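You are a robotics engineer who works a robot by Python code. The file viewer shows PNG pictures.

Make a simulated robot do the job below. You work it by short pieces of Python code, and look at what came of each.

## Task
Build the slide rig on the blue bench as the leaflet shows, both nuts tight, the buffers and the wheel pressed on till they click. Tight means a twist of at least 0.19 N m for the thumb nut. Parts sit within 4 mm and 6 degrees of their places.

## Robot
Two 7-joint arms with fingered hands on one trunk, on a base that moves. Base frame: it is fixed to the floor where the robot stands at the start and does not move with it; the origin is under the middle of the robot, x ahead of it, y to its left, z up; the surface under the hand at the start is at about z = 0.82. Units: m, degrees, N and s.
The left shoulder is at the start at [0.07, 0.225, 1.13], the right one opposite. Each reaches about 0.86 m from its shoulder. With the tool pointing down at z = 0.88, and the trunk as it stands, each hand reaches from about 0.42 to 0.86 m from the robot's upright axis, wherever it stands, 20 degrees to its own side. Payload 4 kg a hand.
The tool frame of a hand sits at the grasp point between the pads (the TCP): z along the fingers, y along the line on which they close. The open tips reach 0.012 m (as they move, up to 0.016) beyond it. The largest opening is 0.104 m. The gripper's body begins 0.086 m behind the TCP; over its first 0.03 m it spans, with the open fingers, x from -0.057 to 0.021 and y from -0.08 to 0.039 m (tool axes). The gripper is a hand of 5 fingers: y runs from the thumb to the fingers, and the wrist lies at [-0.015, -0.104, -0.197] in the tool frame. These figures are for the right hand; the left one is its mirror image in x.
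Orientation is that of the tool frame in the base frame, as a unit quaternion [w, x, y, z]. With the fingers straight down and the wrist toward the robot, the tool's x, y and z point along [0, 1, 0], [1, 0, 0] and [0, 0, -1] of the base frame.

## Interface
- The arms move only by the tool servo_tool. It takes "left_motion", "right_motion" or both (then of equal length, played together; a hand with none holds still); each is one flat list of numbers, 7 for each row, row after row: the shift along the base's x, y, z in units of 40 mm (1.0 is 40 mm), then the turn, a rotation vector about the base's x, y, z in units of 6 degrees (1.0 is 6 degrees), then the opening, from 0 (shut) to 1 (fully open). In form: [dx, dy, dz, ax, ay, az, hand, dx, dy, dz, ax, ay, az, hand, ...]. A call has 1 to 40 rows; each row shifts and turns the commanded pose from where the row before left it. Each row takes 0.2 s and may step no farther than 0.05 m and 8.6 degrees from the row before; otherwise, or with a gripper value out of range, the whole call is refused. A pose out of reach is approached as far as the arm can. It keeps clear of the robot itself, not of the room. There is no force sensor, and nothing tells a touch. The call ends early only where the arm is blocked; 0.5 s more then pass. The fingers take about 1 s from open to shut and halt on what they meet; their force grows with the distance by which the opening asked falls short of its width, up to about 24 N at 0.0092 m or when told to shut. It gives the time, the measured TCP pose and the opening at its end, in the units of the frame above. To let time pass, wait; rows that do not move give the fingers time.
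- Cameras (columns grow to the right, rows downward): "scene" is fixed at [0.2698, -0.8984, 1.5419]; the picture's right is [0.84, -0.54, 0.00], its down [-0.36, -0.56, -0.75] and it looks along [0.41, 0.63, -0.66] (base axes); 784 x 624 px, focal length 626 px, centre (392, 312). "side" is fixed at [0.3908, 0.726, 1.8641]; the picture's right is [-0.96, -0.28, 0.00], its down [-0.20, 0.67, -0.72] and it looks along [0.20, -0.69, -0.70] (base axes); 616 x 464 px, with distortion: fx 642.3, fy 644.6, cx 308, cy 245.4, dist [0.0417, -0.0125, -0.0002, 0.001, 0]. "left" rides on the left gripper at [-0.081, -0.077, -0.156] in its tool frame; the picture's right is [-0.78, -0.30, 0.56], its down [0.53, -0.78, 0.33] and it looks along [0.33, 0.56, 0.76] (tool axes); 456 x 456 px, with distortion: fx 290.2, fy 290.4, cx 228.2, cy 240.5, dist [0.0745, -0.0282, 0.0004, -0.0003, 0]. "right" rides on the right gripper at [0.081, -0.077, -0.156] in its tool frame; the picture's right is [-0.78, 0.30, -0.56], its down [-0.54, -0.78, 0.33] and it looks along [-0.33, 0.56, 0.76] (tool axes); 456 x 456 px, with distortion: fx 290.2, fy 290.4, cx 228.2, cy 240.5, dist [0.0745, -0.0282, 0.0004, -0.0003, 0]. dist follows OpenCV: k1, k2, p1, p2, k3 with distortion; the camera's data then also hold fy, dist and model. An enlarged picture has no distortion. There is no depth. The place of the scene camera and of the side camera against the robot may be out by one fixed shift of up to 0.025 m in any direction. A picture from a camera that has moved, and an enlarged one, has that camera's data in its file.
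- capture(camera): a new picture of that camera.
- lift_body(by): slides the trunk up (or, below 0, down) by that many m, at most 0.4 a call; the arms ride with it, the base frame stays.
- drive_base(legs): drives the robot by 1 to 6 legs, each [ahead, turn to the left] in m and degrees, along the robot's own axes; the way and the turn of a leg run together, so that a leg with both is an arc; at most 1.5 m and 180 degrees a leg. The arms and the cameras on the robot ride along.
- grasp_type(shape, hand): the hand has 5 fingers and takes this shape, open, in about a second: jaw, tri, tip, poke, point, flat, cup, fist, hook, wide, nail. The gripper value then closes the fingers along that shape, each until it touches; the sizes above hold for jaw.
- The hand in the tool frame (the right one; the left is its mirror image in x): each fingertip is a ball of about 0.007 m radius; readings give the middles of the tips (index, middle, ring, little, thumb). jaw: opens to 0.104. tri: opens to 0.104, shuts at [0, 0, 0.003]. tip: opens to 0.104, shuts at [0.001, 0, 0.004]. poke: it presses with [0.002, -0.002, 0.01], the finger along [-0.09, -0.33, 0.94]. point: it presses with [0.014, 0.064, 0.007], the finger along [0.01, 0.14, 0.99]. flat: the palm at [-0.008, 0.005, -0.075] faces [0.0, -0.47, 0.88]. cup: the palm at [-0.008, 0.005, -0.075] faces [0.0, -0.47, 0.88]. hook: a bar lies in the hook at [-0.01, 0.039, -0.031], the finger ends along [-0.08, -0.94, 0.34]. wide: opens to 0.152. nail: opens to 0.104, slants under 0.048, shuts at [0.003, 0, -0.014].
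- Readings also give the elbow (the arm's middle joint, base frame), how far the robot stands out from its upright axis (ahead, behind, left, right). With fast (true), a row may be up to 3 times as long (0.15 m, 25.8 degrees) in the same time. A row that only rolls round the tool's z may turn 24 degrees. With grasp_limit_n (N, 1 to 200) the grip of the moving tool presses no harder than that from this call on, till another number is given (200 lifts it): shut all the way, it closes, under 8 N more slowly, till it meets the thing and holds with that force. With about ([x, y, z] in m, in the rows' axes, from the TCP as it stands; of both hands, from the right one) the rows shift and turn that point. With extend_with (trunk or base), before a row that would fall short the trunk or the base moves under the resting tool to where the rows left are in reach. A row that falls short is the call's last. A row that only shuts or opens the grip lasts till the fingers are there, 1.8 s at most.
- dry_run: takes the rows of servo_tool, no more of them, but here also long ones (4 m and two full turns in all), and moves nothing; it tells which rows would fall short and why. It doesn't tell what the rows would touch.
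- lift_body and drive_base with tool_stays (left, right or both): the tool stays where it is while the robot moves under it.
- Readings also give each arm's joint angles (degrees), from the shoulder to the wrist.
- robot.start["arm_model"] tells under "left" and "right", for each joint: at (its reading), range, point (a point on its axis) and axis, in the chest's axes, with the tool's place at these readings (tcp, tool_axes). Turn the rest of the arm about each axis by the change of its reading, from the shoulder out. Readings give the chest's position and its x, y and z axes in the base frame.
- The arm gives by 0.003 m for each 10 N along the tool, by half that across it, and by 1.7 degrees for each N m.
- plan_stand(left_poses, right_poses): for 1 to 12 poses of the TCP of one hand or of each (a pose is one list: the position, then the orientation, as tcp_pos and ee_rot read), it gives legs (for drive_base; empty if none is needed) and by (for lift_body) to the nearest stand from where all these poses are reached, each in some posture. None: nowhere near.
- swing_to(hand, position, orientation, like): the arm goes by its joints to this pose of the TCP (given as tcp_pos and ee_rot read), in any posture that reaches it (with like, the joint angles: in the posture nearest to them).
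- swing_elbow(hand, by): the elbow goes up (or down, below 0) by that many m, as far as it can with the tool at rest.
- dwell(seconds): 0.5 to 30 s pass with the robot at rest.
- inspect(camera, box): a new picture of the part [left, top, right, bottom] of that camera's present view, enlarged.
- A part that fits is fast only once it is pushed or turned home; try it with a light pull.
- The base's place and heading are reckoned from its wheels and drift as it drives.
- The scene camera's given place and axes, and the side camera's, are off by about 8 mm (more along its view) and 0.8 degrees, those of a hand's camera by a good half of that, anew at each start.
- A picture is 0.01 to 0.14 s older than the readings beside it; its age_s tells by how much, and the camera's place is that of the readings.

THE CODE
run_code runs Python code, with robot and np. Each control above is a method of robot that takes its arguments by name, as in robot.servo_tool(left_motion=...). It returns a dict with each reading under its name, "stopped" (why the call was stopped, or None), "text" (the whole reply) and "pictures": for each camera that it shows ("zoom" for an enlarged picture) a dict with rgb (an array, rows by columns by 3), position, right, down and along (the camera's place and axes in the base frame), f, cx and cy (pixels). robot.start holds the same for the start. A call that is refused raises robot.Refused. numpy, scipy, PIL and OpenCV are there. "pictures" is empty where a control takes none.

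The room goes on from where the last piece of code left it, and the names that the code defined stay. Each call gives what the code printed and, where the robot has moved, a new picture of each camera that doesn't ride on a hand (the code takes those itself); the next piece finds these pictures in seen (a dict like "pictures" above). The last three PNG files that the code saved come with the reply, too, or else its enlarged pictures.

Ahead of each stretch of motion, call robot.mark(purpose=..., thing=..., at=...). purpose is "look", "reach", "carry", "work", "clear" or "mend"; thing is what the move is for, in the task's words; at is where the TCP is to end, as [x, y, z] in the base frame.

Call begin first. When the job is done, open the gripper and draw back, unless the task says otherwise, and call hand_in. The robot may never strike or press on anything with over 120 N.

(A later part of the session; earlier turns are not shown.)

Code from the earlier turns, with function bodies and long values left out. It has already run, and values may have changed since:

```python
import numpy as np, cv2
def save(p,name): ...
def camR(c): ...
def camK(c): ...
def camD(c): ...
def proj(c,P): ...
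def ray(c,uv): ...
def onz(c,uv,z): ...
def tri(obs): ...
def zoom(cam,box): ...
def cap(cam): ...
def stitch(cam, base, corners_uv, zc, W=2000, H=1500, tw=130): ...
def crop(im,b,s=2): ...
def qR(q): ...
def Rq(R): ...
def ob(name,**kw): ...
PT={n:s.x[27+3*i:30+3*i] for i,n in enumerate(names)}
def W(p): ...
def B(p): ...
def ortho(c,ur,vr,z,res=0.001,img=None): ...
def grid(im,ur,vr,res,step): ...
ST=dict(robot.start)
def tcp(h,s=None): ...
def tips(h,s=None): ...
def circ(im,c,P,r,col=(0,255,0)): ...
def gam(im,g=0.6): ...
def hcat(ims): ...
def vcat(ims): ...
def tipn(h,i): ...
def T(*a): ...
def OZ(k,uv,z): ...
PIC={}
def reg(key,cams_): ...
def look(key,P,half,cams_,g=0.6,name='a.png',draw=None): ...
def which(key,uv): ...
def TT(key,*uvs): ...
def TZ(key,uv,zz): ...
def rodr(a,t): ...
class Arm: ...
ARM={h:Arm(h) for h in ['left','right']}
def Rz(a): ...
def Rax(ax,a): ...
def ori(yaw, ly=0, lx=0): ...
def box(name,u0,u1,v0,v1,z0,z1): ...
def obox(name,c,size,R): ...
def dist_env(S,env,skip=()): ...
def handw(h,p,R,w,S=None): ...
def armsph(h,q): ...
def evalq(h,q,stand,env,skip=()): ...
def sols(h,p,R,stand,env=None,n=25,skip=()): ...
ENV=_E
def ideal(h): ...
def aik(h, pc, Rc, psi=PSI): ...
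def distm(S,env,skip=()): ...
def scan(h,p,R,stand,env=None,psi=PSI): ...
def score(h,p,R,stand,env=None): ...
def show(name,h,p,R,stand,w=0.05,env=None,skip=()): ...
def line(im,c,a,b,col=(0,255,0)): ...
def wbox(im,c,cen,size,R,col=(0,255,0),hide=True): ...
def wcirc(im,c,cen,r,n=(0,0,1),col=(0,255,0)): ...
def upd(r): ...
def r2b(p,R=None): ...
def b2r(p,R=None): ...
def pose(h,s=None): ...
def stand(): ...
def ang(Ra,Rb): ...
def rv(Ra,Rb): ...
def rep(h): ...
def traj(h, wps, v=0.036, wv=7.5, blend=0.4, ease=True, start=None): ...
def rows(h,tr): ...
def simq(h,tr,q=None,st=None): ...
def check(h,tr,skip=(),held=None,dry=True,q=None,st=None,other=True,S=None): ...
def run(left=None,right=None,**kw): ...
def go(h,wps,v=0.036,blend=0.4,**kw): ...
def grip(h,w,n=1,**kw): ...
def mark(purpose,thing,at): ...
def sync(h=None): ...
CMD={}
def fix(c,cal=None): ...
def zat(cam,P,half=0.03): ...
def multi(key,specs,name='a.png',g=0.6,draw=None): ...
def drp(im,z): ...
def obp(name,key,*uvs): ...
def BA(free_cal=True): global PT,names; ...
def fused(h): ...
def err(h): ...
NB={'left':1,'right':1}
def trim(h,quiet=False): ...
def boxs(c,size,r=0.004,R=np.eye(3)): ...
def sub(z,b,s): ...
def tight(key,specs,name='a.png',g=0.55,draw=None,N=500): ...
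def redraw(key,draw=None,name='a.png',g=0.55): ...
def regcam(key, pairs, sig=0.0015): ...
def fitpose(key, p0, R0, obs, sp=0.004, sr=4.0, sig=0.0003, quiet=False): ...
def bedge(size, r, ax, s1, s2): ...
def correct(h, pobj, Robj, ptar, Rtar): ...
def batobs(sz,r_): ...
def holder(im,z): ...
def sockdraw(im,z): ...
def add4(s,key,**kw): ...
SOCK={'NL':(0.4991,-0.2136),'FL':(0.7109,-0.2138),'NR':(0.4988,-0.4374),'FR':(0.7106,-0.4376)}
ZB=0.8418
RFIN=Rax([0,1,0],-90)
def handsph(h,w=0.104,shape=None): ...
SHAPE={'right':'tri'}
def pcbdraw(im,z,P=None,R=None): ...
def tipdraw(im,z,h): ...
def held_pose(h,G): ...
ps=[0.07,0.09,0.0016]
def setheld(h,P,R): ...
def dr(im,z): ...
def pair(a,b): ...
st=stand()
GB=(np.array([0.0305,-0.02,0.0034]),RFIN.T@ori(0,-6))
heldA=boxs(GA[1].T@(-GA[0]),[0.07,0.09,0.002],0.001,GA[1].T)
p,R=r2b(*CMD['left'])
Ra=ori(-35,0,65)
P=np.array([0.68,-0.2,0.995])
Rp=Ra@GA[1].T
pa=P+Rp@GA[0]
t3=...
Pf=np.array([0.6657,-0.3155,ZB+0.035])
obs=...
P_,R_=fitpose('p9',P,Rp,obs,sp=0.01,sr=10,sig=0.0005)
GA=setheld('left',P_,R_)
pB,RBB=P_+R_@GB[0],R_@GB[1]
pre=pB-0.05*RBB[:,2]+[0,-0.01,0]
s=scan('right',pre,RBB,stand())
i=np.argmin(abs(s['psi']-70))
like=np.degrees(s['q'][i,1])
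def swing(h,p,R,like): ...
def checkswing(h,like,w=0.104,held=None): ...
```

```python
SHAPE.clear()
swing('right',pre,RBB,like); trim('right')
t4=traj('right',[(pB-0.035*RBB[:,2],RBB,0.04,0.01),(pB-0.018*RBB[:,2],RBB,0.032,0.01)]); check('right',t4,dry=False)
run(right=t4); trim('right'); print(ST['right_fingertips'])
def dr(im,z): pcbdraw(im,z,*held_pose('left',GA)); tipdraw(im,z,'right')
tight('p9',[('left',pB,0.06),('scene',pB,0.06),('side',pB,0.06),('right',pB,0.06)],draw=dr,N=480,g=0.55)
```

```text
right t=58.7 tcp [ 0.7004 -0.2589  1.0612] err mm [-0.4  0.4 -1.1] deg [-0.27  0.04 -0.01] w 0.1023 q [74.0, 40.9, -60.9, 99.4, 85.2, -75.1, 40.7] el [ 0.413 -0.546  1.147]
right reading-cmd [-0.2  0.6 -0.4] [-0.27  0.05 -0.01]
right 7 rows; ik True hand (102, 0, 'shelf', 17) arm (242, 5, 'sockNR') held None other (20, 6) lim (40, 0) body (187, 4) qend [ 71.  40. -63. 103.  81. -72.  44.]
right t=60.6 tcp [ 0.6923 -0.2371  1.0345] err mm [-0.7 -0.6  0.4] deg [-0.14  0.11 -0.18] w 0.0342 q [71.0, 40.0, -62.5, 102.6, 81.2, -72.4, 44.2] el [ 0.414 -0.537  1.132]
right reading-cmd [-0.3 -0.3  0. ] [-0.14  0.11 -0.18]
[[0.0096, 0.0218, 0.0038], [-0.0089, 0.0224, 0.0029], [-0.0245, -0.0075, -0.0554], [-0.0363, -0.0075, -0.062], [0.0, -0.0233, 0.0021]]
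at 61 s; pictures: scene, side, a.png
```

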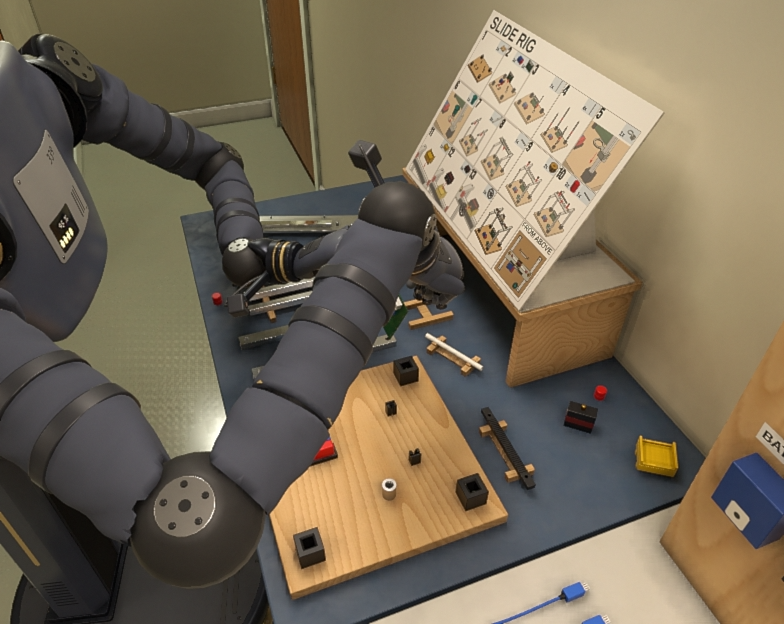

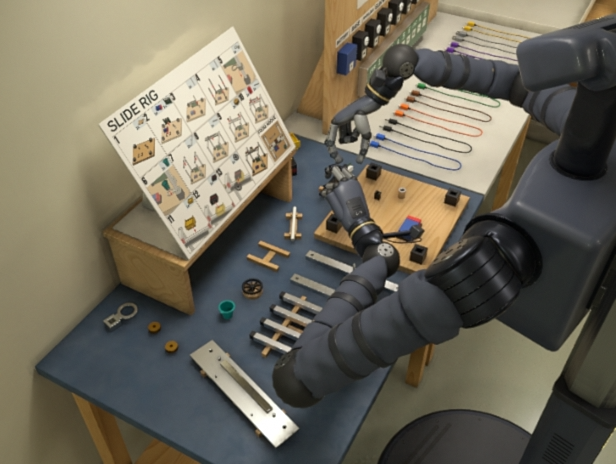

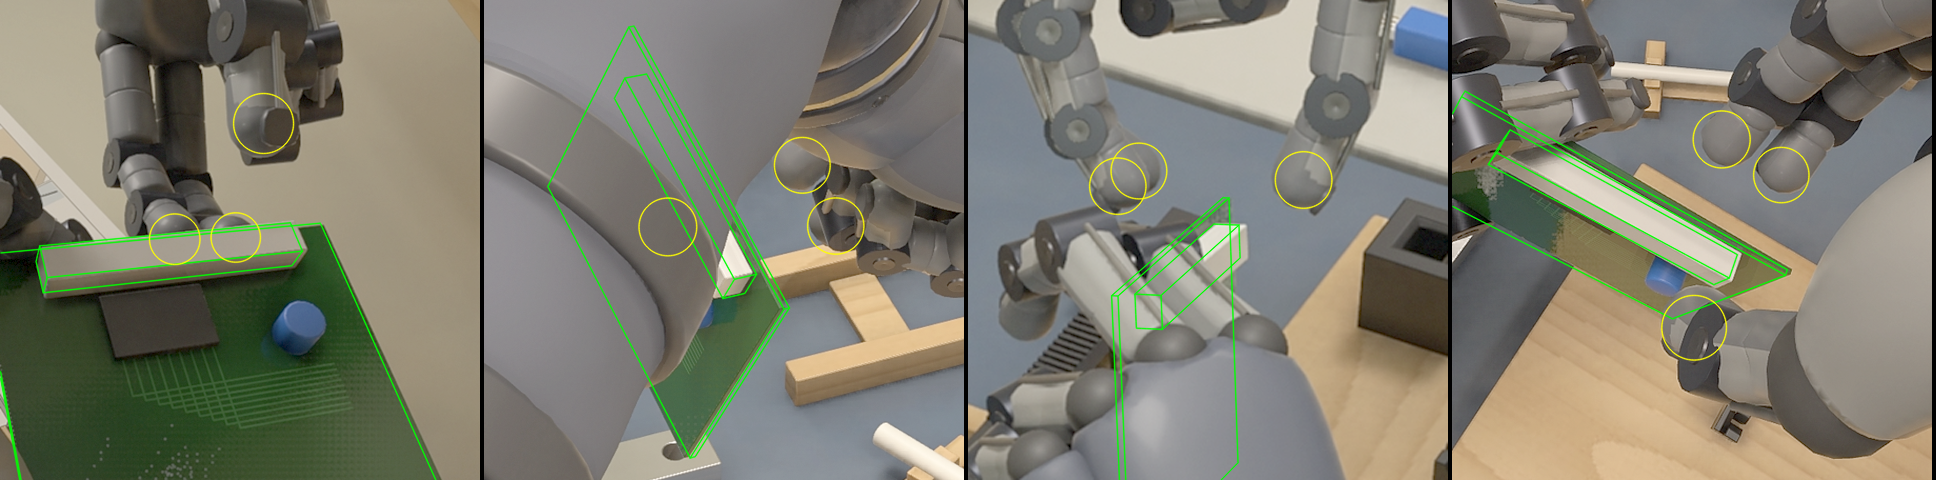

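```python
pB2=pB+0.001*RBB[:,2]+R_@[0,0,0.0005]
go('right',[(pB2,RBB,0.03,0.007)])
grip('right',0.0,grasp_limit_n=16); print(ST['right_fingertips'],ST['left_fingertips'])
tight('p9',[('left',pB,0.06),('right',pB,0.06),('side',pB,0.06)],draw=dr,N=480,g=0.55)
```

```text
right t=62.2 tcp [ 0.6893 -0.2282  1.0177] err mm [1.4 0.7 0.3] deg [-0.14  0.11 -0.18] w 0.0300 q [69.2, 40.0, -63.3, 104.1, 79.1, -70.9, 45.4] el [ 0.411 -0.538  1.123]
right t=63.7 tcp [ 0.6894 -0.2283  1.0178] err mm [1.5 0.6 0.4] deg [-0.14  0.11 -0.18] w 0.0034 q [69.2, 40.0, -63.3, 104.0, 79.1, -70.9, 45.4] el [ 0.411 -0.538  1.123]
[[0.0081, 0.0081, 0.0039], [-0.01, 0.0065, 0.0038], [-0.025, -0.0069, -0.0565], [-0.0361, -0.0081, -0.0638], [-0.0007, -0.0124, 0.0034]] [[-0.0087, 0.0327, 0.0038], [0.0088, 0.0282, 0.0034], [0.0251, -0.0032, -0.0649], [0.0366, -0.0059, -0.0692], [0.0008, -0.032, 0.0029]]
at 64 s; pictures: scene, side, a.png
```

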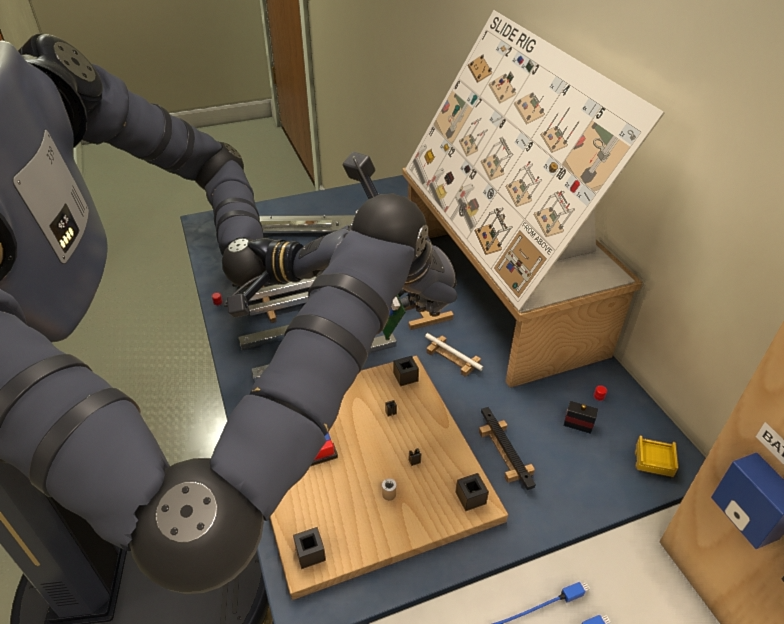

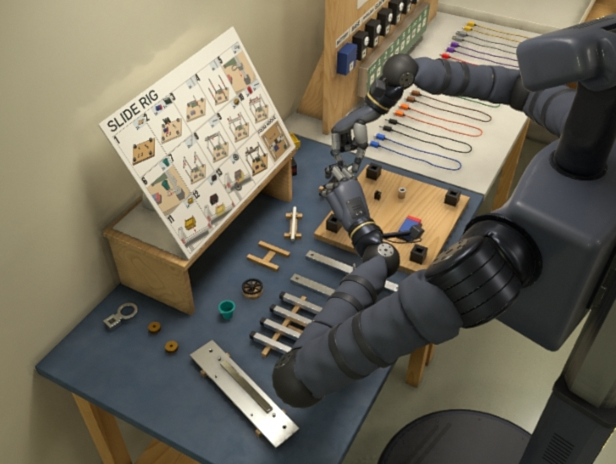

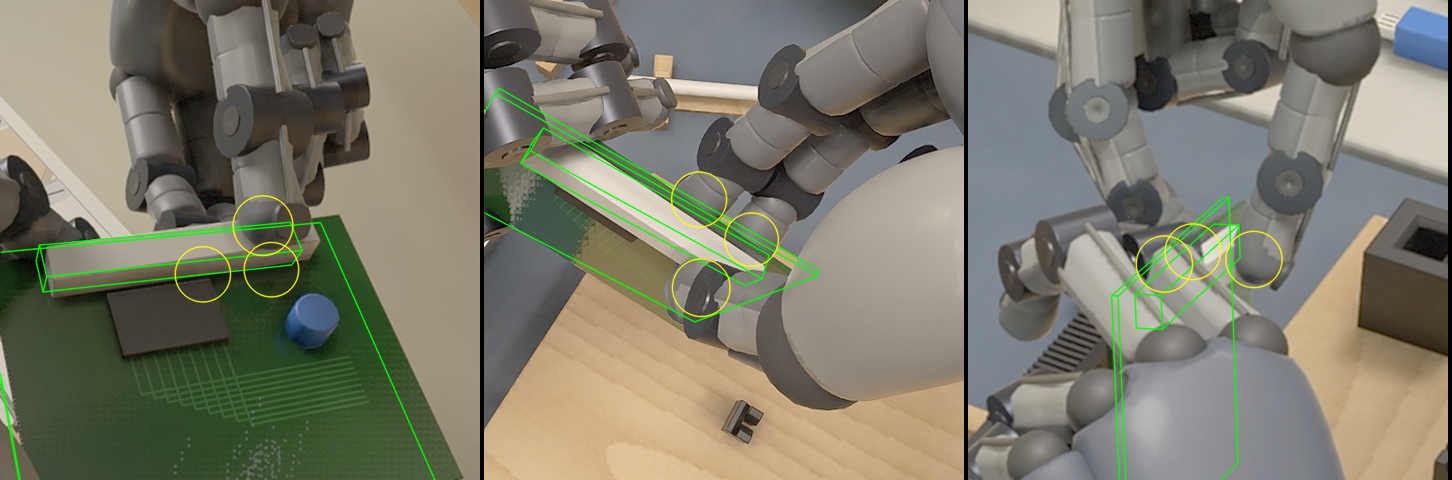

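```python
p,R=r2b(*CMD['left']); w_=R_[:,1]
t5=[(p,R,0.09)]*2+traj('left',[(p+0.03*w_-0.015*R[:,2],R,0.092,0.012),(p+0.09*w_-0.03*R[:,2]+[0,0,0.01],R,0.09,0.03)],start=(p,R,0.09))
check('left',t5,dry=False)
mark('clear','circuit board',t5[-1][0])
run(left=t5[:1]); run(left=t5[2:]); print(ST['right_fingertips'])
GB2=setheld('right',P_,R_)
def dr(im,z): pcbdraw(im,z,*held_pose('right',GB2))
tight('p9',[('left',P_,0.07),('right',P_,0.07),('side',P_,0.07)],N=550,g=0.55)
```

```text
left 11 rows; ik True hand (79, 0, 'sockFL', 45) arm (93, 0, 'deck') held None other (13, 0) lim (4, 10) body (70, 9) qend [ 34.  55. -76. 140. -58. -60.  95.]
left t=65.2 tcp [ 0.6972 -0.1761  0.9946] err mm [ 0.1  0.6 -0.9] deg [-0.04 -0.12  0.11] w 0.0902 q [36.5, 33.8, -78.6, 119.5, -60.3, -58.8, 94.1] el [0.531 0.276 0.982]
left t=67.5 tcp [ 0.6655 -0.0769  1.0477] err mm [ 0.3  0.1 -0.9] deg [-0.04 -0.12  0.11] w 0.0903 q [35.1, 54.8, -77.1, 139.8, -58.2, -60.0, 95.7] el [0.502 0.372 1.042]
[[0.0095, 0.0077, 0.0044], [-0.0056, 0.0066, 0.0037], [-0.0257, -0.0038, -0.0655], [-0.0377, -0.0048, -0.0709], [0.0016, -0.0111, 0.0027]]
at 67 s; pictures: scene, side, a.png
```

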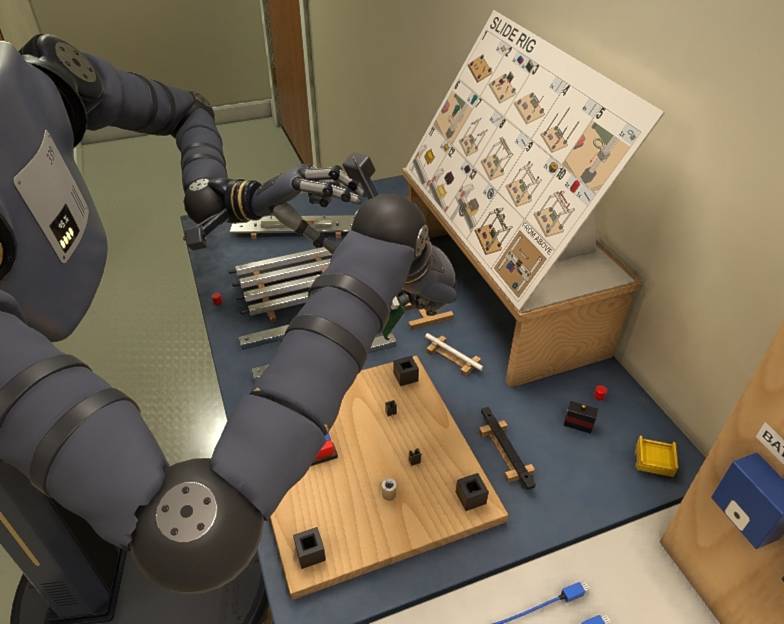

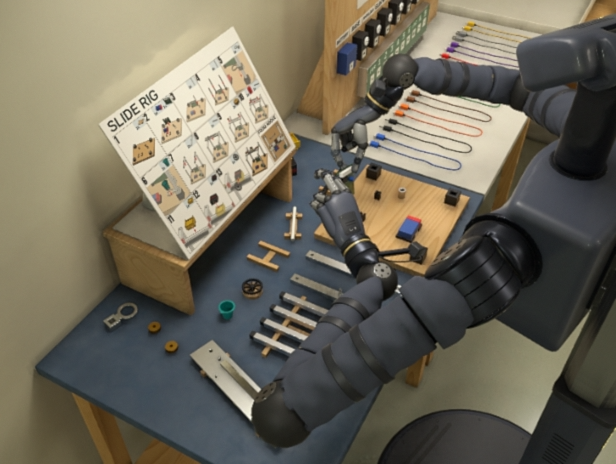

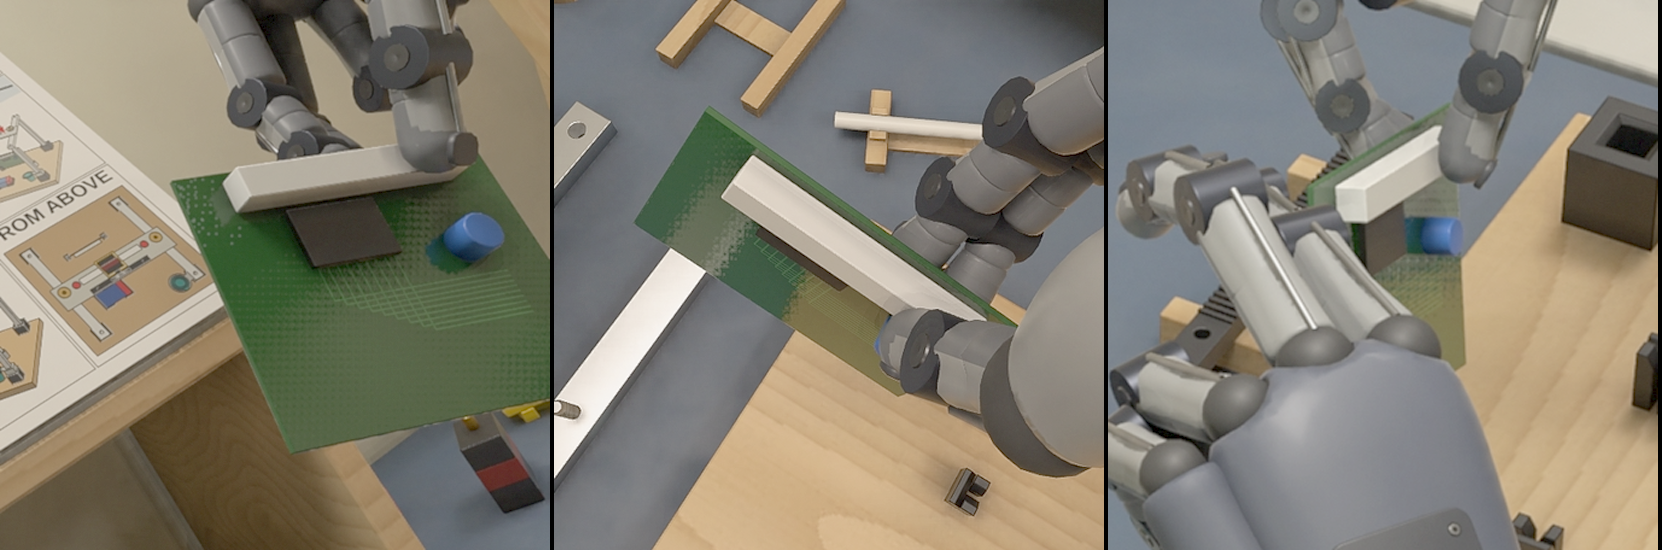

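```python
obs=[('p',[0.035,0.045,0.0008],(171,183),(707,113),(1309,187)),('p',[-0.035,0.045,0.0008],(292,449),(636,219)),('p',[-0.035,-0.045,0.0008],(903,396),(1466,362)),
 bedge(ps,0,1,-1,1)+((545,395),),bedge(ps,0,0,-1,1)+((482,162),(545,250)),bedge(ps,0,1,1,-1)+((900,240),(1010,322),(1450,102))]
P_,R_=fitpose('p9',P_,R_,obs,sp=0.01,sr=15,sig=0.0005); GB2=setheld('right',P_,R_); print(GB2[0],rv(GB2[1],GB[1]))
# slots
print(TZ('slots',(293,212),ZB),TZ('slots',(314,208),ZB),TZ('slots',(325,204),ZB),TZ('slots',(346,199),ZB),TZ('slots',(436,507),ZB),TZ('slots',(490,492),ZB))
print(TT('slots',(436,452),(1166,150)),TT('slots',(492,437),(1134,142)),TT('slots',(333,116),(1546,101)))
Pf=np.array([0.6655,-0.3165,ZB+0.035])
pf,Rf=Pf+RFIN@GB2[0],RFIN@GB2[1]
heldB=boxs(GB2[1].T@(-GB2[0]),[0.07,0.09,0.002],0.001,GB2[1].T)
t6=traj('right',[(pf+[0.003,0.01,0.075],Rf,None,0.025),(pf+[0,0,0.028],Rf,None,0.015)]); check('right',t6,held=heldB,dry=False)
```

```text
fit p [ 0.6821 -0.1997  0.9963] d mm [-0.5  0.9  0.2] d deg [-0.37  2.97 -5.61] sd [0.2 0.2 0.3] [0.2 0.3 0.3] 
  res mm [ 0.3  0.6  0.4 -0.1  0.2  0.1 -0.5  0.2 -0.5 -0.1 -0.1 -0.2  1.  -0.4 -0.  -0.4 -0.8 -0.1 -0.5  0.5 -0.8  0.1  0.8 -0.2 -0.4  0.   0.7]
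[ 0.0301 -0.0205  0.0018] [ 6.1751 -0.9223  1.2108]
[ 0.6586 -0.2752  0.8418] [ 0.6638 -0.2759  0.8418] [ 0.6667 -0.2757  0.8418] [ 0.672  -0.276   0.8418] [ 0.6589 -0.3652  0.8418] [ 0.6717 -0.3658  0.8418]
[ 0.658  -0.3653  0.8627  0.2584] [ 0.6719 -0.365   0.8614  0.1021] [ 0.6711 -0.2679  0.8631  0.6382]
right 10 rows; ik True hand (62, 9, 'slotR', 17) arm (216, 9, 'sockNR') held (8, 9, 'slotL') other (83, 0) lim (26, 5) body (187, 0) qend [ 61.  56. -70. 117.  52. -61.  45.]
at 67 s; pictures: none, as the robot has not moved
```

```python
mark('carry','circuit board',pf)
run(right=t6); trim('right')
SL=np.array([0.6652,-0.316])
def slotdraw(im,z):
    for s in(-1,1):
        wbox(im,z,[SL[0],SL[1]+s*0.0478,ZB+0.01],[0.0133,0.0032,0.02],0,(255,255,0))
def dr(im,z): pcbdraw(im,z,*held_pose('right',GB2)); slotdraw(im,z)
C=[SL[0],SL[1],0.875]
tight('q1',[('right',C,0.075),('side',C,0.06),('scene',C,0.06),('left',C,0.07)],N=480,g=0.55,draw=dr)
```

```text
right t=69.8 tcp [ 0.6629 -0.3379  0.9353] err mm [-0.9 -0.9  0.4] deg [ 0.04 -0.18  0.18] w 0.0020 q [60.4, 56.0, -69.5, 117.5, 51.7, -61.2, 44.6] el [ 0.324 -0.582  1.116]
right reading-cmd [-0.5 -0.2  0.3] [ 0.04 -0.18  0.18]
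at 70 s; pictures: scene, side, a.png
```

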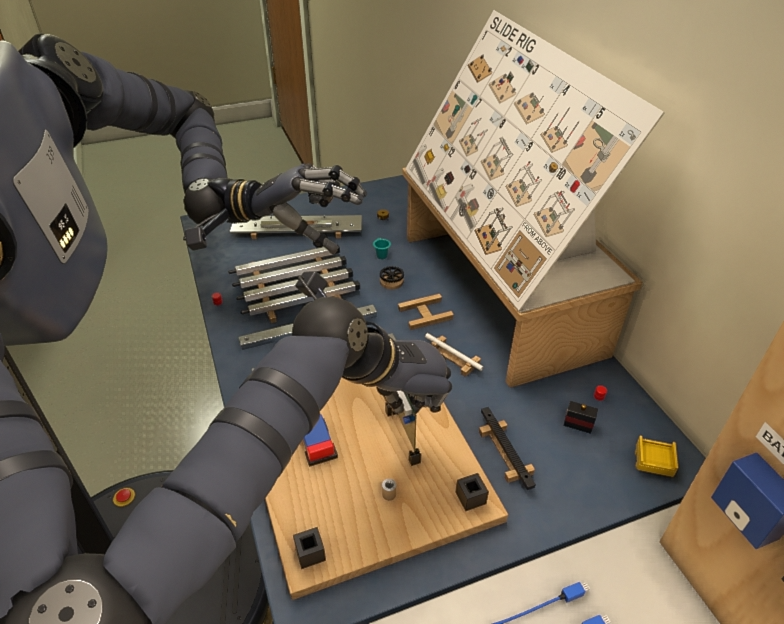

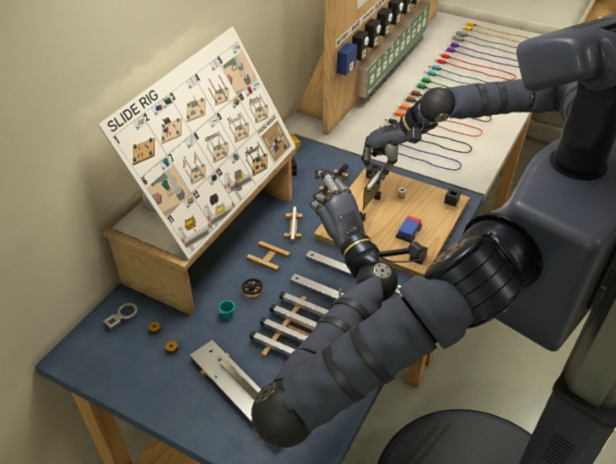

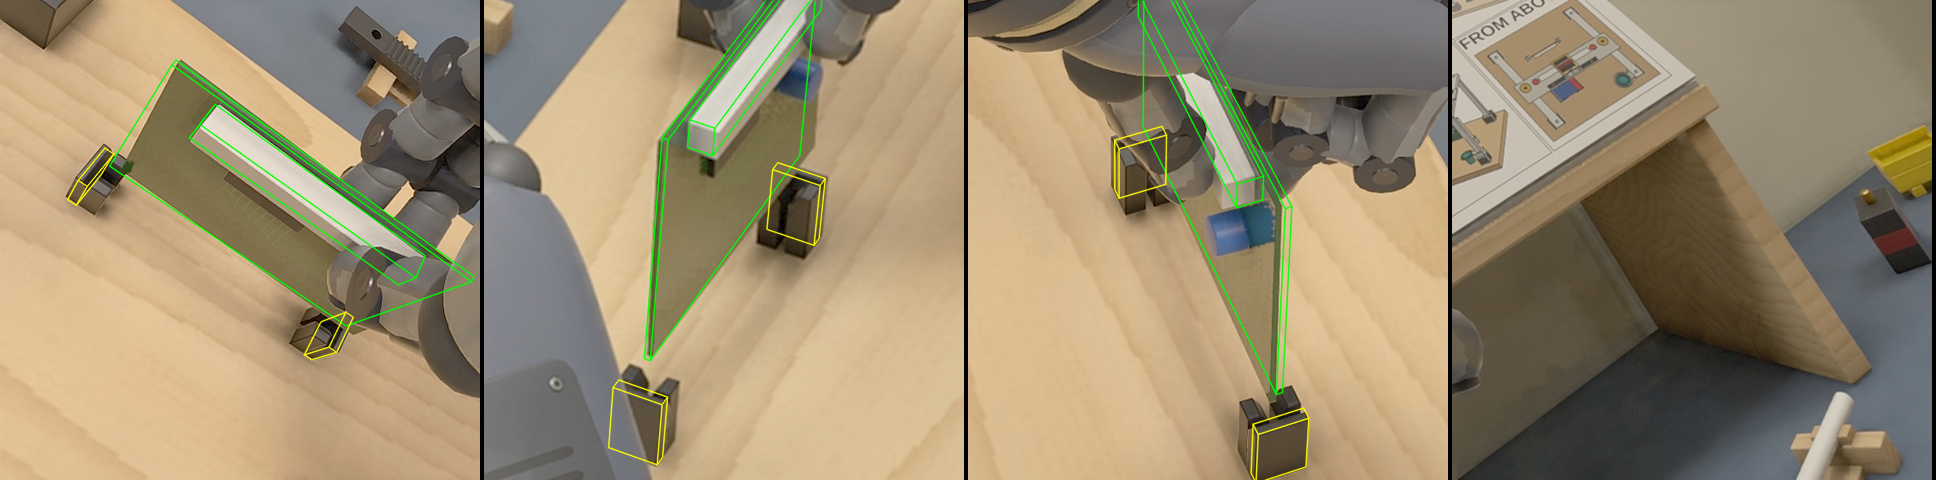

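```python
CL=[SL[0],SL[1]+0.045,0.865]; CR=[SL[0],SL[1]-0.045,0.865]
tight('q2',[('right',CL,0.022),('side',CL,0.022),('scene',CL,0.022),('right',CR,0.022)],N=450,g=0.5)
tight('q3',[('side',CR,0.022),('scene',CR,0.022),('side',[SL[0],SL[1]+0.03,0.93],0.03),('scene',[SL[0],SL[1]-0.04,0.93],0.03)],'b.png',N=450,g=0.5)
```

```text
at 70 s; pictures: a.png, b.png
```

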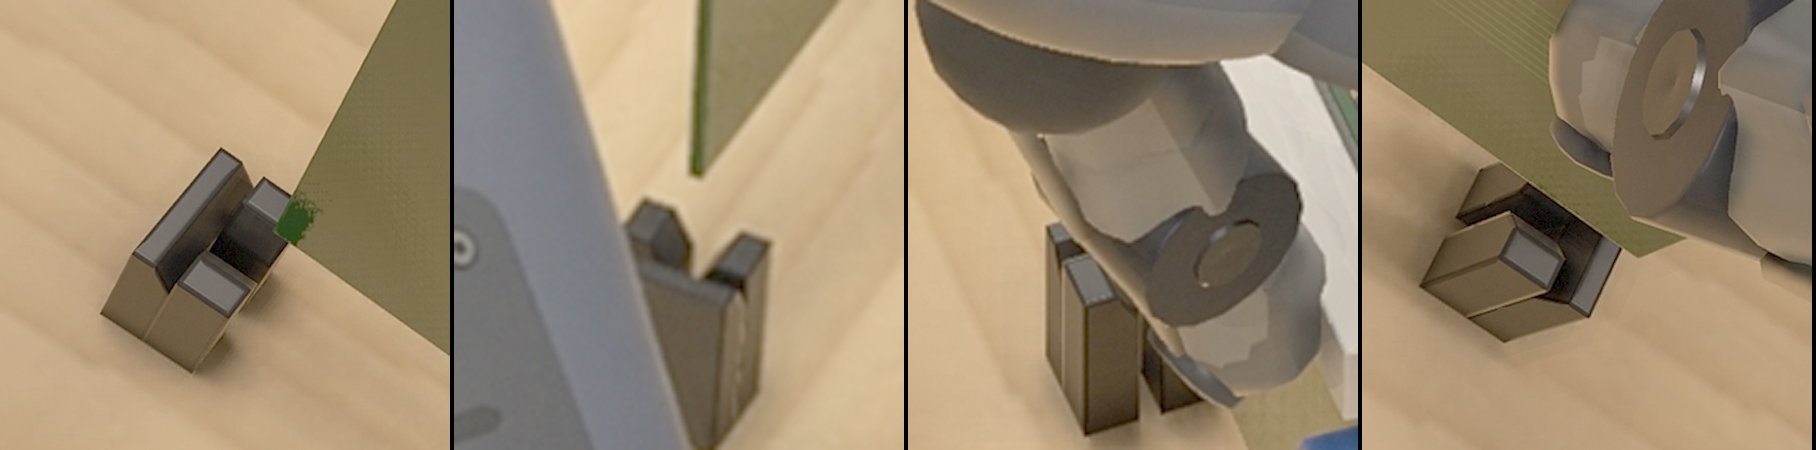

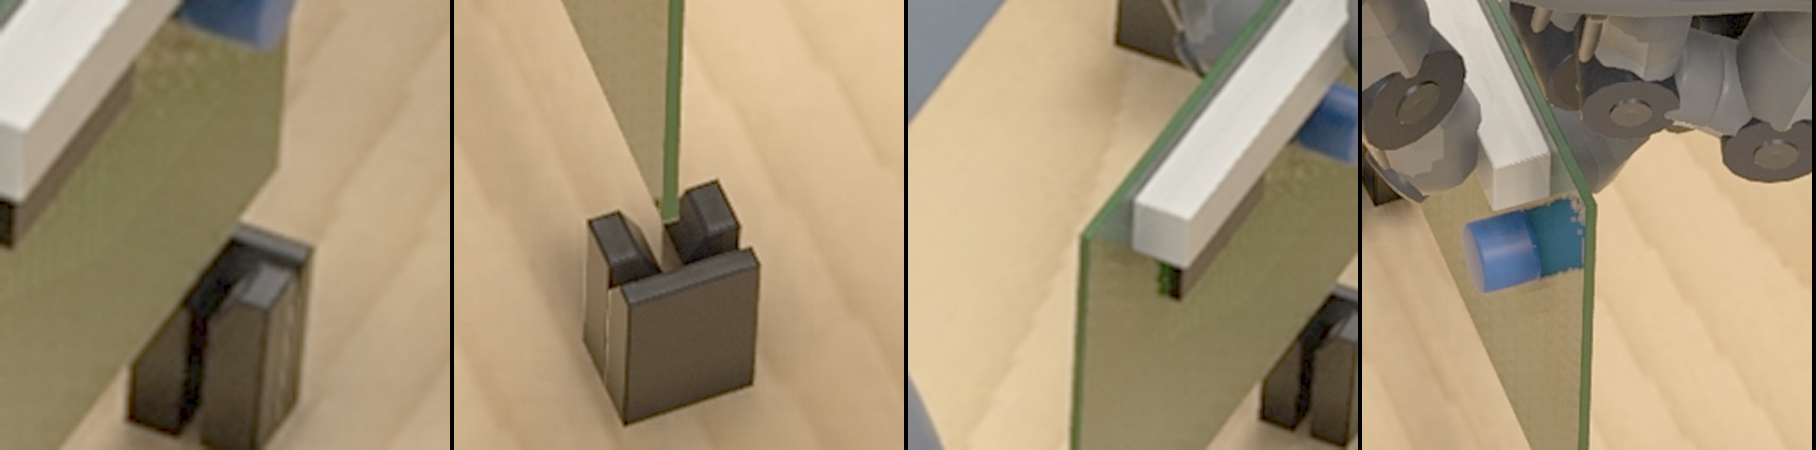

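```python
def merge(key,*keys):
    PIC[key]=[(z,x+2000*i) for i,k in enumerate(keys) for z,x in PIC[k]]
merge('q','q2','q3')
a=TT('q',(722,300),(1047,229)); b=TT('q',(2629,304),(2314,247)); b2=TT('q',(2621,287),(2303,262)); print(a,b,b2)
pl=TZ('q',(1087,434),ZB); pr=TZ('q',(2255,451),ZB); pr2=TZ('q',(2626,423),ZB); print(pl,pr,pr2,TZ('q',(1046,356),ZB),TZ('q',(2586,342),ZB))
zt=(a[2]+b[2])/2
regcam('q',[(a[:3],(134,254)),(pl,(193,373))]); regcam('q',[(b[:3],(1589,316)),(pr2,(1505,342))])
print('left wall',TZ('q',(134,254),zt),TZ('q',(156,268),zt),TZ('q',(242,163),zt),'right wall',TZ('q',(2621,287),zt),TZ('q',(2751,249),zt),TZ('q',(2629,304),zt),TZ('q',(1571,306),zt))
obs=[('p',[-0.035,0.045,0.0008],(276,230),(703,177)),('p',[-0.035,-0.045,0.0008],(1639,258),(2279,167),(2663,223)),('p',[0.035,0.045,0.0008],(3090,238)),('p',[0.035,-0.045,0.0008],(3587,208))]
P_,R_=fitpose('q',*held_pose('right',GB2),obs,sp=0.01,sr=15,sig=0.0004); print(rv(R_,RFIN))
for s in(1,-1): print(P_+R_@[-0.035,s*0.045,0])
```

```text
[ 0.6583 -0.2659  0.8623  0.3782] [ 0.6579 -0.3658  0.8623  0.043 ] [ 0.658  -0.3635  0.862   0.0542]
[ 0.6585 -0.2756  0.8418] [ 0.659  -0.3579  0.8418] [ 0.6583 -0.3653  0.8418] [ 0.6581 -0.265   0.8418] [ 0.6582 -0.3551  0.8418]
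regcam right before [ -1.5   4.5 -12.   -0. ] after [ 4.  2. -5. -2.]
regcam right before [ -6.    7.5 -12.    1.5] after [ 3.  3. -3. -3.]
left wall [ 0.6582 -0.2655  0.8623] [ 0.6582 -0.2679  0.8623] [ 0.6719 -0.2679  0.8623] right wall [ 0.6579 -0.3637  0.8623] [ 0.6714 -0.3641  0.8623] [ 0.6579 -0.3658  0.8623] [ 0.6578 -0.3633  0.8623]
fit p [ 0.6646 -0.3183  0.905 ] d mm [-0.8 -1.7  0.2] d deg [-2.11  0.28 -2.32] sd [0.2 0.2 0.3] [0.2 0.3 0.2] 
  res mm [-0.1 -0.2 -0.1 -0.3  0.1 -0.2  0.3 -0.1  0.1 -0.  -0.   0.  -0.   0.1  0.1  0.2  0.   0.  -0.   0.  -0. ]
[-2.1006  0.2469 -2.288 ]
[ 0.6662 -0.2746  0.8684]
[ 0.6626 -0.3645  0.8717]
at 70 s; pictures: none, as the robot has not moved
```

```python
SL=np.array([0.6650,-0.3157]); GB2=setheld('right',P_,R_)
pf,Rf=np.r_[SL,ZB+0.035]+RFIN@GB2[0],RFIN@GB2[1]
go('right',[(pf+[0,0,0.027],Rf,None,0.004),(pf+[0,0,0.0002],Rf,None,0.005)]); err('right'); print(ST['right_fingertips'])
def dr(im,z): pcbdraw(im,z,np.r_[SL,ZB+0.035],RFIN)
C=[SL[0],SL[1],0.865]
tight('q1',[('right',C,0.075),('side',C,0.06),('scene',C,0.06)],N=480,g=0.55,draw=dr)
```

```text
right t=72.0 tcp [ 0.6647 -0.3368  0.9072] err mm [ 0.  -1.1  0.9] deg [ 0.09 -0.11 -0.13] w 0.0019 q [56.8, 56.2, -70.2, 114.5, 51.8, -54.5, 41.2] el [ 0.317 -0.583  1.105]
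right reading-cmd (bench axes) [[-0.0, -1.1, 0.9], [-0.9, -0.9, 1.4], [0.2, -0.6, 0.4]] mean [-0.2 -0.9  0.9]
[[0.0095, 0.0077, 0.0044], [-0.0093, 0.0057, 0.0038], [-0.0257, -0.0038, -0.0655], [-0.0377, -0.0048, -0.0709], [0.0013, -0.0126, 0.004]]
at 72 s; pictures: scene, side, a.png
```

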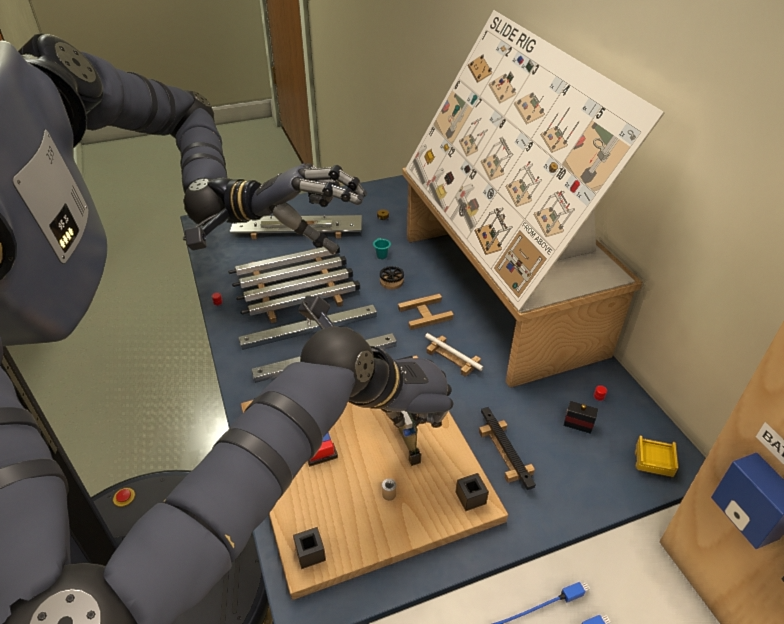

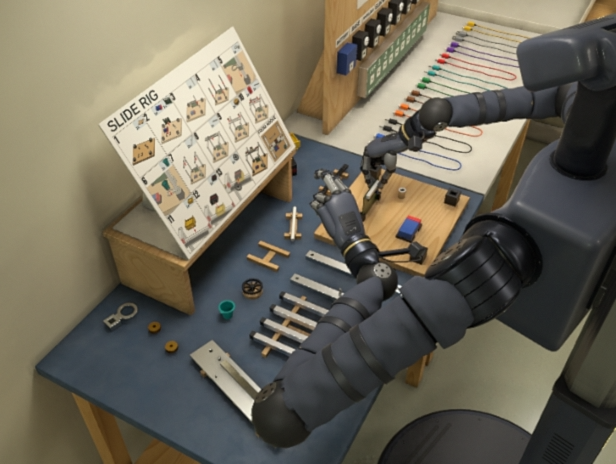

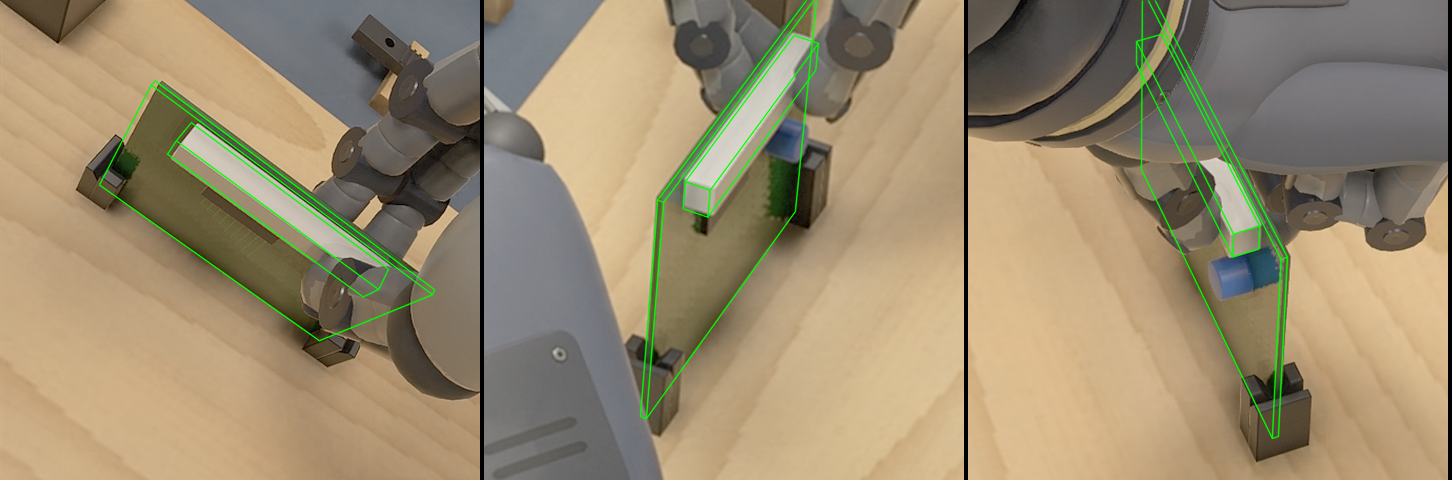

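```python
box('pcbR',0.656,0.667,-0.361,-0.27,ZB,0.912)
merge('rod2','rod'); a=TT('rod',(224,223),(1084,346),(1467,164))[:3]; b=TT('rod',(556,421),(1097,158),(1753,288))[:3]; print(a,b,np.linalg.norm(a-b))
TD=(a-b)/np.linalg.norm(a-b); TD[2]=0; ty=np.degrees(np.arctan2(TD[1],TD[0]))-90; TZ_=(a[2]+b[2])/2; print(ty, B(PT['wsock']))
pT=np.r_[(b+0.065*TD)[:2],TZ_+0.003]; RT=ori(ty,3)
obox('tube',np.r_[((a+b)/2)[:2],TZ_],[0.112,0.007,0.007],ty+90)
for s in(-1,1): obox('cradle%d'%s,np.r_[((a+b)/2+s*0.033*TD)[:2],0.829],[0.01,0.036,0.013],ty+90)
st=stand()
for v in [0.025,0.065,0.105]: show('post %.3f'%v,'right',[0.6,v,0.844],ori(90,10),st,0.028)
show('post0','left',[0.6,0.145,0.844],ori(-90,-10),st,0.028)
show('FL','left',[0.711,-0.214,0.96],ori(0,80),st,0.012)
for k in ['FR','NL','NR']: show(k,'right',[*SOCK[k],0.96],ori(0,-80),st,0.012)
show('tubeput','right',[0.615,-0.396,0.908],ori(0,-87),st,0.012,skip=['wsock'])
```

```text
[ 0.7792 -0.1362  0.8384] [ 0.8299 -0.2358  0.8385] 0.11176646914919462
26.98078676927308 [ 0.6149 -0.3954  0.864 ]
post 0.025 r hand 1 post2[7] | 
      b0 psi 14..145 best 45 q [  43    4  -70   98 -128   69  150] lim 22 body 59 env 87 sockNL el [ 0.44 -0.34  0.97]
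      b1 psi 14..145 best 70 q [ 61   8 -89  98  62 -52 -18] lim 31 body 85 env 135 sockNL el [ 0.49 -0.38  1.05]
post 0.065 r hand 1 post1[7] | 
      b0 psi 25..135 best 45 q [  44   -2  -73   93 -130   67  153] lim 19 body 45 env 83 sockNL el [ 0.45 -0.31  0.98]
      b1 psi 25..135 best 70 q [ 61   1 -91  93  61 -52 -15] lim 24 body 70 env 137 sockNL el [ 0.5  -0.34  1.05]
post 0.105 r hand 1 post0[7] | 
      b0 psi 35..70 best 50 q [  49   -7  -79   87 -129   63  157] lim 15 body 36 env 94 sockNL el [ 0.47 -0.29  1.  ]
      b1 psi 35..125 best 65 q [ 59  -6 -89  87  58 -54 -16] lim 17 body 52 env 129 sockNL el [ 0.5  -0.3   1.04]
post0      l hand 1 post1[7] | 
      b0 psi -135..110 best 35 q [ -15   26   20  127 -114   95  111] lim 17 body 128 env 107 bench el [0.3  0.31 0.92]
      b1 psi -135..110 best 35 q [-15  26  20 127  66 -95 -69] lim 17 body 128 env 107 bench el [0.3  0.31 0.92]
      b2 psi 115..170 best 119 q [-45  99   4 127 -82  18 123] lim 17 body 224 env 154 deck el [0.45 0.46 1.23]
      b3 psi 115..170 best 119 q [-45  99   4 127  98 -18 -57] lim 17 body 224 env 154 deck el [0.45 0.46 1.23]
FL         l hand 58 sockFL[34] | 
      b0 psi 0..130 best 105 q [  78   33 -119  109  139   48   26] lim 25 body 151 env 85 stud1 el [0.63 0.25 1.14]
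      b1 psi 0..130 best 50 q [ 26  31 -55 109 -11 -24 134] lim 35 body 131 env 73 deck el [0.49 0.27 0.95]
FR         r hand 57 sockFR[34] | 
      b0 psi -135..135 best 115 q [  74   53 -110   60   18   61  141] lim 31 body 187 env 117 bench el [ 0.35 -0.58  1.15]
      b1 psi -135..135 best 45 q [ 32  38 -16  60 122 -73  -4] lim 42 body 154 env 117 bench el [ 0.32 -0.51  1.  ]
NL         r hand 52 battery[30] | 
      b0 psi 0..119 best 90 q [  0  69 -43 128 -14  16 141] lim 16 body 166 env 101 sockNR el [ 0.16 -0.58  1.08]
      b1 psi 0..119 best 10 q [-18   2  15 128  86 -81  16] lim 16 body 55 env 101 sockNR el [ 0.13 -0.28  0.89]
NR         r hand 57 sockNR[34] | 
      b0 psi 75..125 best 119 q [ 48  87 -89  97  11  58 130] lim 42 body 226 env 123 bench el [ 0.16 -0.61  1.18]
      b1 psi 10..90 best 55 q [-15  43  20  97 126 -77  -1] lim 38 body 171 env 123 bench el [ 0.12 -0.5   0.98]
      b2 psi 135..165 best 145 q [-59 109   0  97  37  65 110] lim 7 body 217 env 123 bench el [ 0.24 -0.61  1.25]
      b3 psi 135..165 best 145 q [ -59  109    0   97 -143  -65  -70] lim 7 body 217 env 123 bench el [ 0.24 -0.61  1.25]
tubeput    r hand 16 board[28] | 
      b0 psi 59..140 best 85 q [ 22  57 -45  77 -15  57 151] lim 21 body 193 env 41 bench el [ 0.23 -0.57  1.04]
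      b1 psi -14..140 best 14 q [ 11  17  20  77 100 -90   1] lim 25 body 103 env 41 bench el [ 0.26 -0.4   0.91]
at 72 s; pictures: none, as the robot has not moved
```

```python
p,R=r2b(*CMD['right'])
tR=traj('right',[(p+[0,0,0.03],R,0.032,0.015),(p+[0.04,0.05,0.065],ori(10),0.03),(pT+[-0.01,-0.005,0.07],RT,0.028),(pT+[0,0,0.022],RT,0.026,0.015)],start=(p,R,0.03))
PP={i:np.array([0.603,v,0.8405]) for i,v in enumerate([0.145,0.105,0.065,0.025])}
RL=ori(-90,-10)
tL=traj('left',[([0.66,0.04,1.03],ori(-55,-3,35),0.06),(PP[0]+[0,0,0.08],RL,0.035),(PP[0]+[0,0,0.03],RL,0.03,0.02)])
QL=check('left',tL,dry=False); QR=check('right',tR,dry=False)
def both(tL,tR):
    n=max(len(tL),len(tR)); d=[]
    for i in range(n):
        a=tL[min(i,len(tL)-1)]; b=tR[min(i,len(tR)-1)]; d.append((pair(handw('left',a[0],a[1],a[2]),handw('right',b[0],b[1],b[2]))[0],i))
    print('hands',min(d))
both(tL,[(p,R,0.03)]*2+tR)
t=traj('right',[(pT,RT),(pT+[-0.02,-0.01,0.06],RT),([0.68,-0.33,1.02],ori(10,-50)),([0.615,-0.396,0.96],ori(0,-87)),([0.615,-0.396,0.908],ori(0,-87))],start=tR[-1]); q=check('right',t,q=QR[-1],dry=False,other=False,skip=['tube'])[-1]
t=traj('right',[([0.61,-0.45,0.94],ori(0,-80)),([0.6,-0.42,1.04],ori(20,-45)),([0.6,-0.1,1.0],ori(80,0)),(PP[3]+[0,0,0.003],ori(90,10))],start=t[-1]); q=check('right',t,q=q,dry=False,other=False,skip=['post3'])[-1]
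t=traj('right',[(PP[3]+[0,0,0.08],ori(90,10)),([0.64,-0.25,1.08],ori(50,-45)),([0.711,-0.438,1.05],ori(0,-80)),([0.711,-0.438,0.96],ori(0,-80))],start=t[-1]); q=check('right',t,q=q,dry=False,other=False,skip=['post3'])[-1]
```

```text
left 16 rows; ik False hand (16, 15, 'post1', 8) arm (157, 0, 'post1') held None other (192, 0) lim (1, 1) body (72, 0) qend [-40. 124. -12. 129.  48.   8.   6.]
right 14 rows; ik True hand (-3, 11, 'shelf', 27) arm (115, 13, 'pcbR') held None other (21, 9) lim (28, 2) body (134, 12) qend [ 65.  18. -79.  79.  50. -54.  22.]
hands (191, 0)
right 19 rows; ik True hand (2, 0, 'shelf', 27) arm (54, 18, 'bench') held None other (37, 3) lim (9, 16) body (134, 0) qend [ 15.  52. -32.  77. 154. -60. -22.]
right 25 rows; ik True hand (2, 24, 'post2', 7) arm (58, 0, 'bench') held None other (-22, 21) lim (10, 0) body (91, 24) qend [ 53.   7. -81.  97.  58. -59. -23.]
right 25 rows; ik True hand (4, 0, 'post2', 7) arm (113, 0, 'sockNR') held None other (-31, 1) lim (28, 12) body (92, 0) qend [ 36.  44. -30.  60. 135. -68.  -8.]
at 72 s; pictures: none, as the robot has not moved
```

```python
pT=np.r_[(b+0.066*TD)[:2],TZ_+0.0028]; yT=RT[:,1]*[1,1,0]
tR=traj('right',[(p+[0,0,0.03],R,0.032,0.015),(p+[0.035,0.05,0.055],ori(10),0.03),(pT-0.045*yT+[0,0,0.055],RT,0.03),(pT-0.016*yT+[0,0,0.018],RT,0.03,0.015)],start=(p,R,0.03))
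tL=traj('left',[([0.72,0.02,0.99],ori(-55,-3,35),0.06),([0.65,0.13,0.93],ori(-85,-8,5),0.04),(PP[0]+[0,0,0.035],RL,0.03,0.02)])
QL=check('left',tL); QR=check('right',tR,other=False); both(tL,[(p,R,0.03)]*2+tR)
t=traj('right',[(pT-0.005*yT+[0,0,0.007],RT,0.026,0.006),(pT,RT,0.024,0.006)],start=tR[-1]); q=check('right',t,q=QR[-1],dry=False)[-1]
```

```text
left 17 rows; ik True hand (20, 16, 'post1', 8) arm (156, 0, 'post1') held None other (192, 0) lim (1, 7) body (73, 0) qend [ 117.   93. -146.  129.   93.  -35.  -54.]
  dry: every row is in reach
right 13 rows; ik True hand (6, 0, 'pcbR', 45) arm (110, 12, 'pcbR') held None other (47, 8) lim (28, 2) body (139, 12) qend [ 64.  21. -79.  83.  49. -55.  24.]
  dry: every row is in reach
hands (191, 0)
right 7 rows; ik True hand (3, 5, 'cradle1', 8) arm (95, 6, 'pcbR') held None other (46, 4) lim (40, 5) body (131, 5) qend [ 63.  17. -79.  77.  49. -52.  22.]
at 72 s; pictures: scene, side
```

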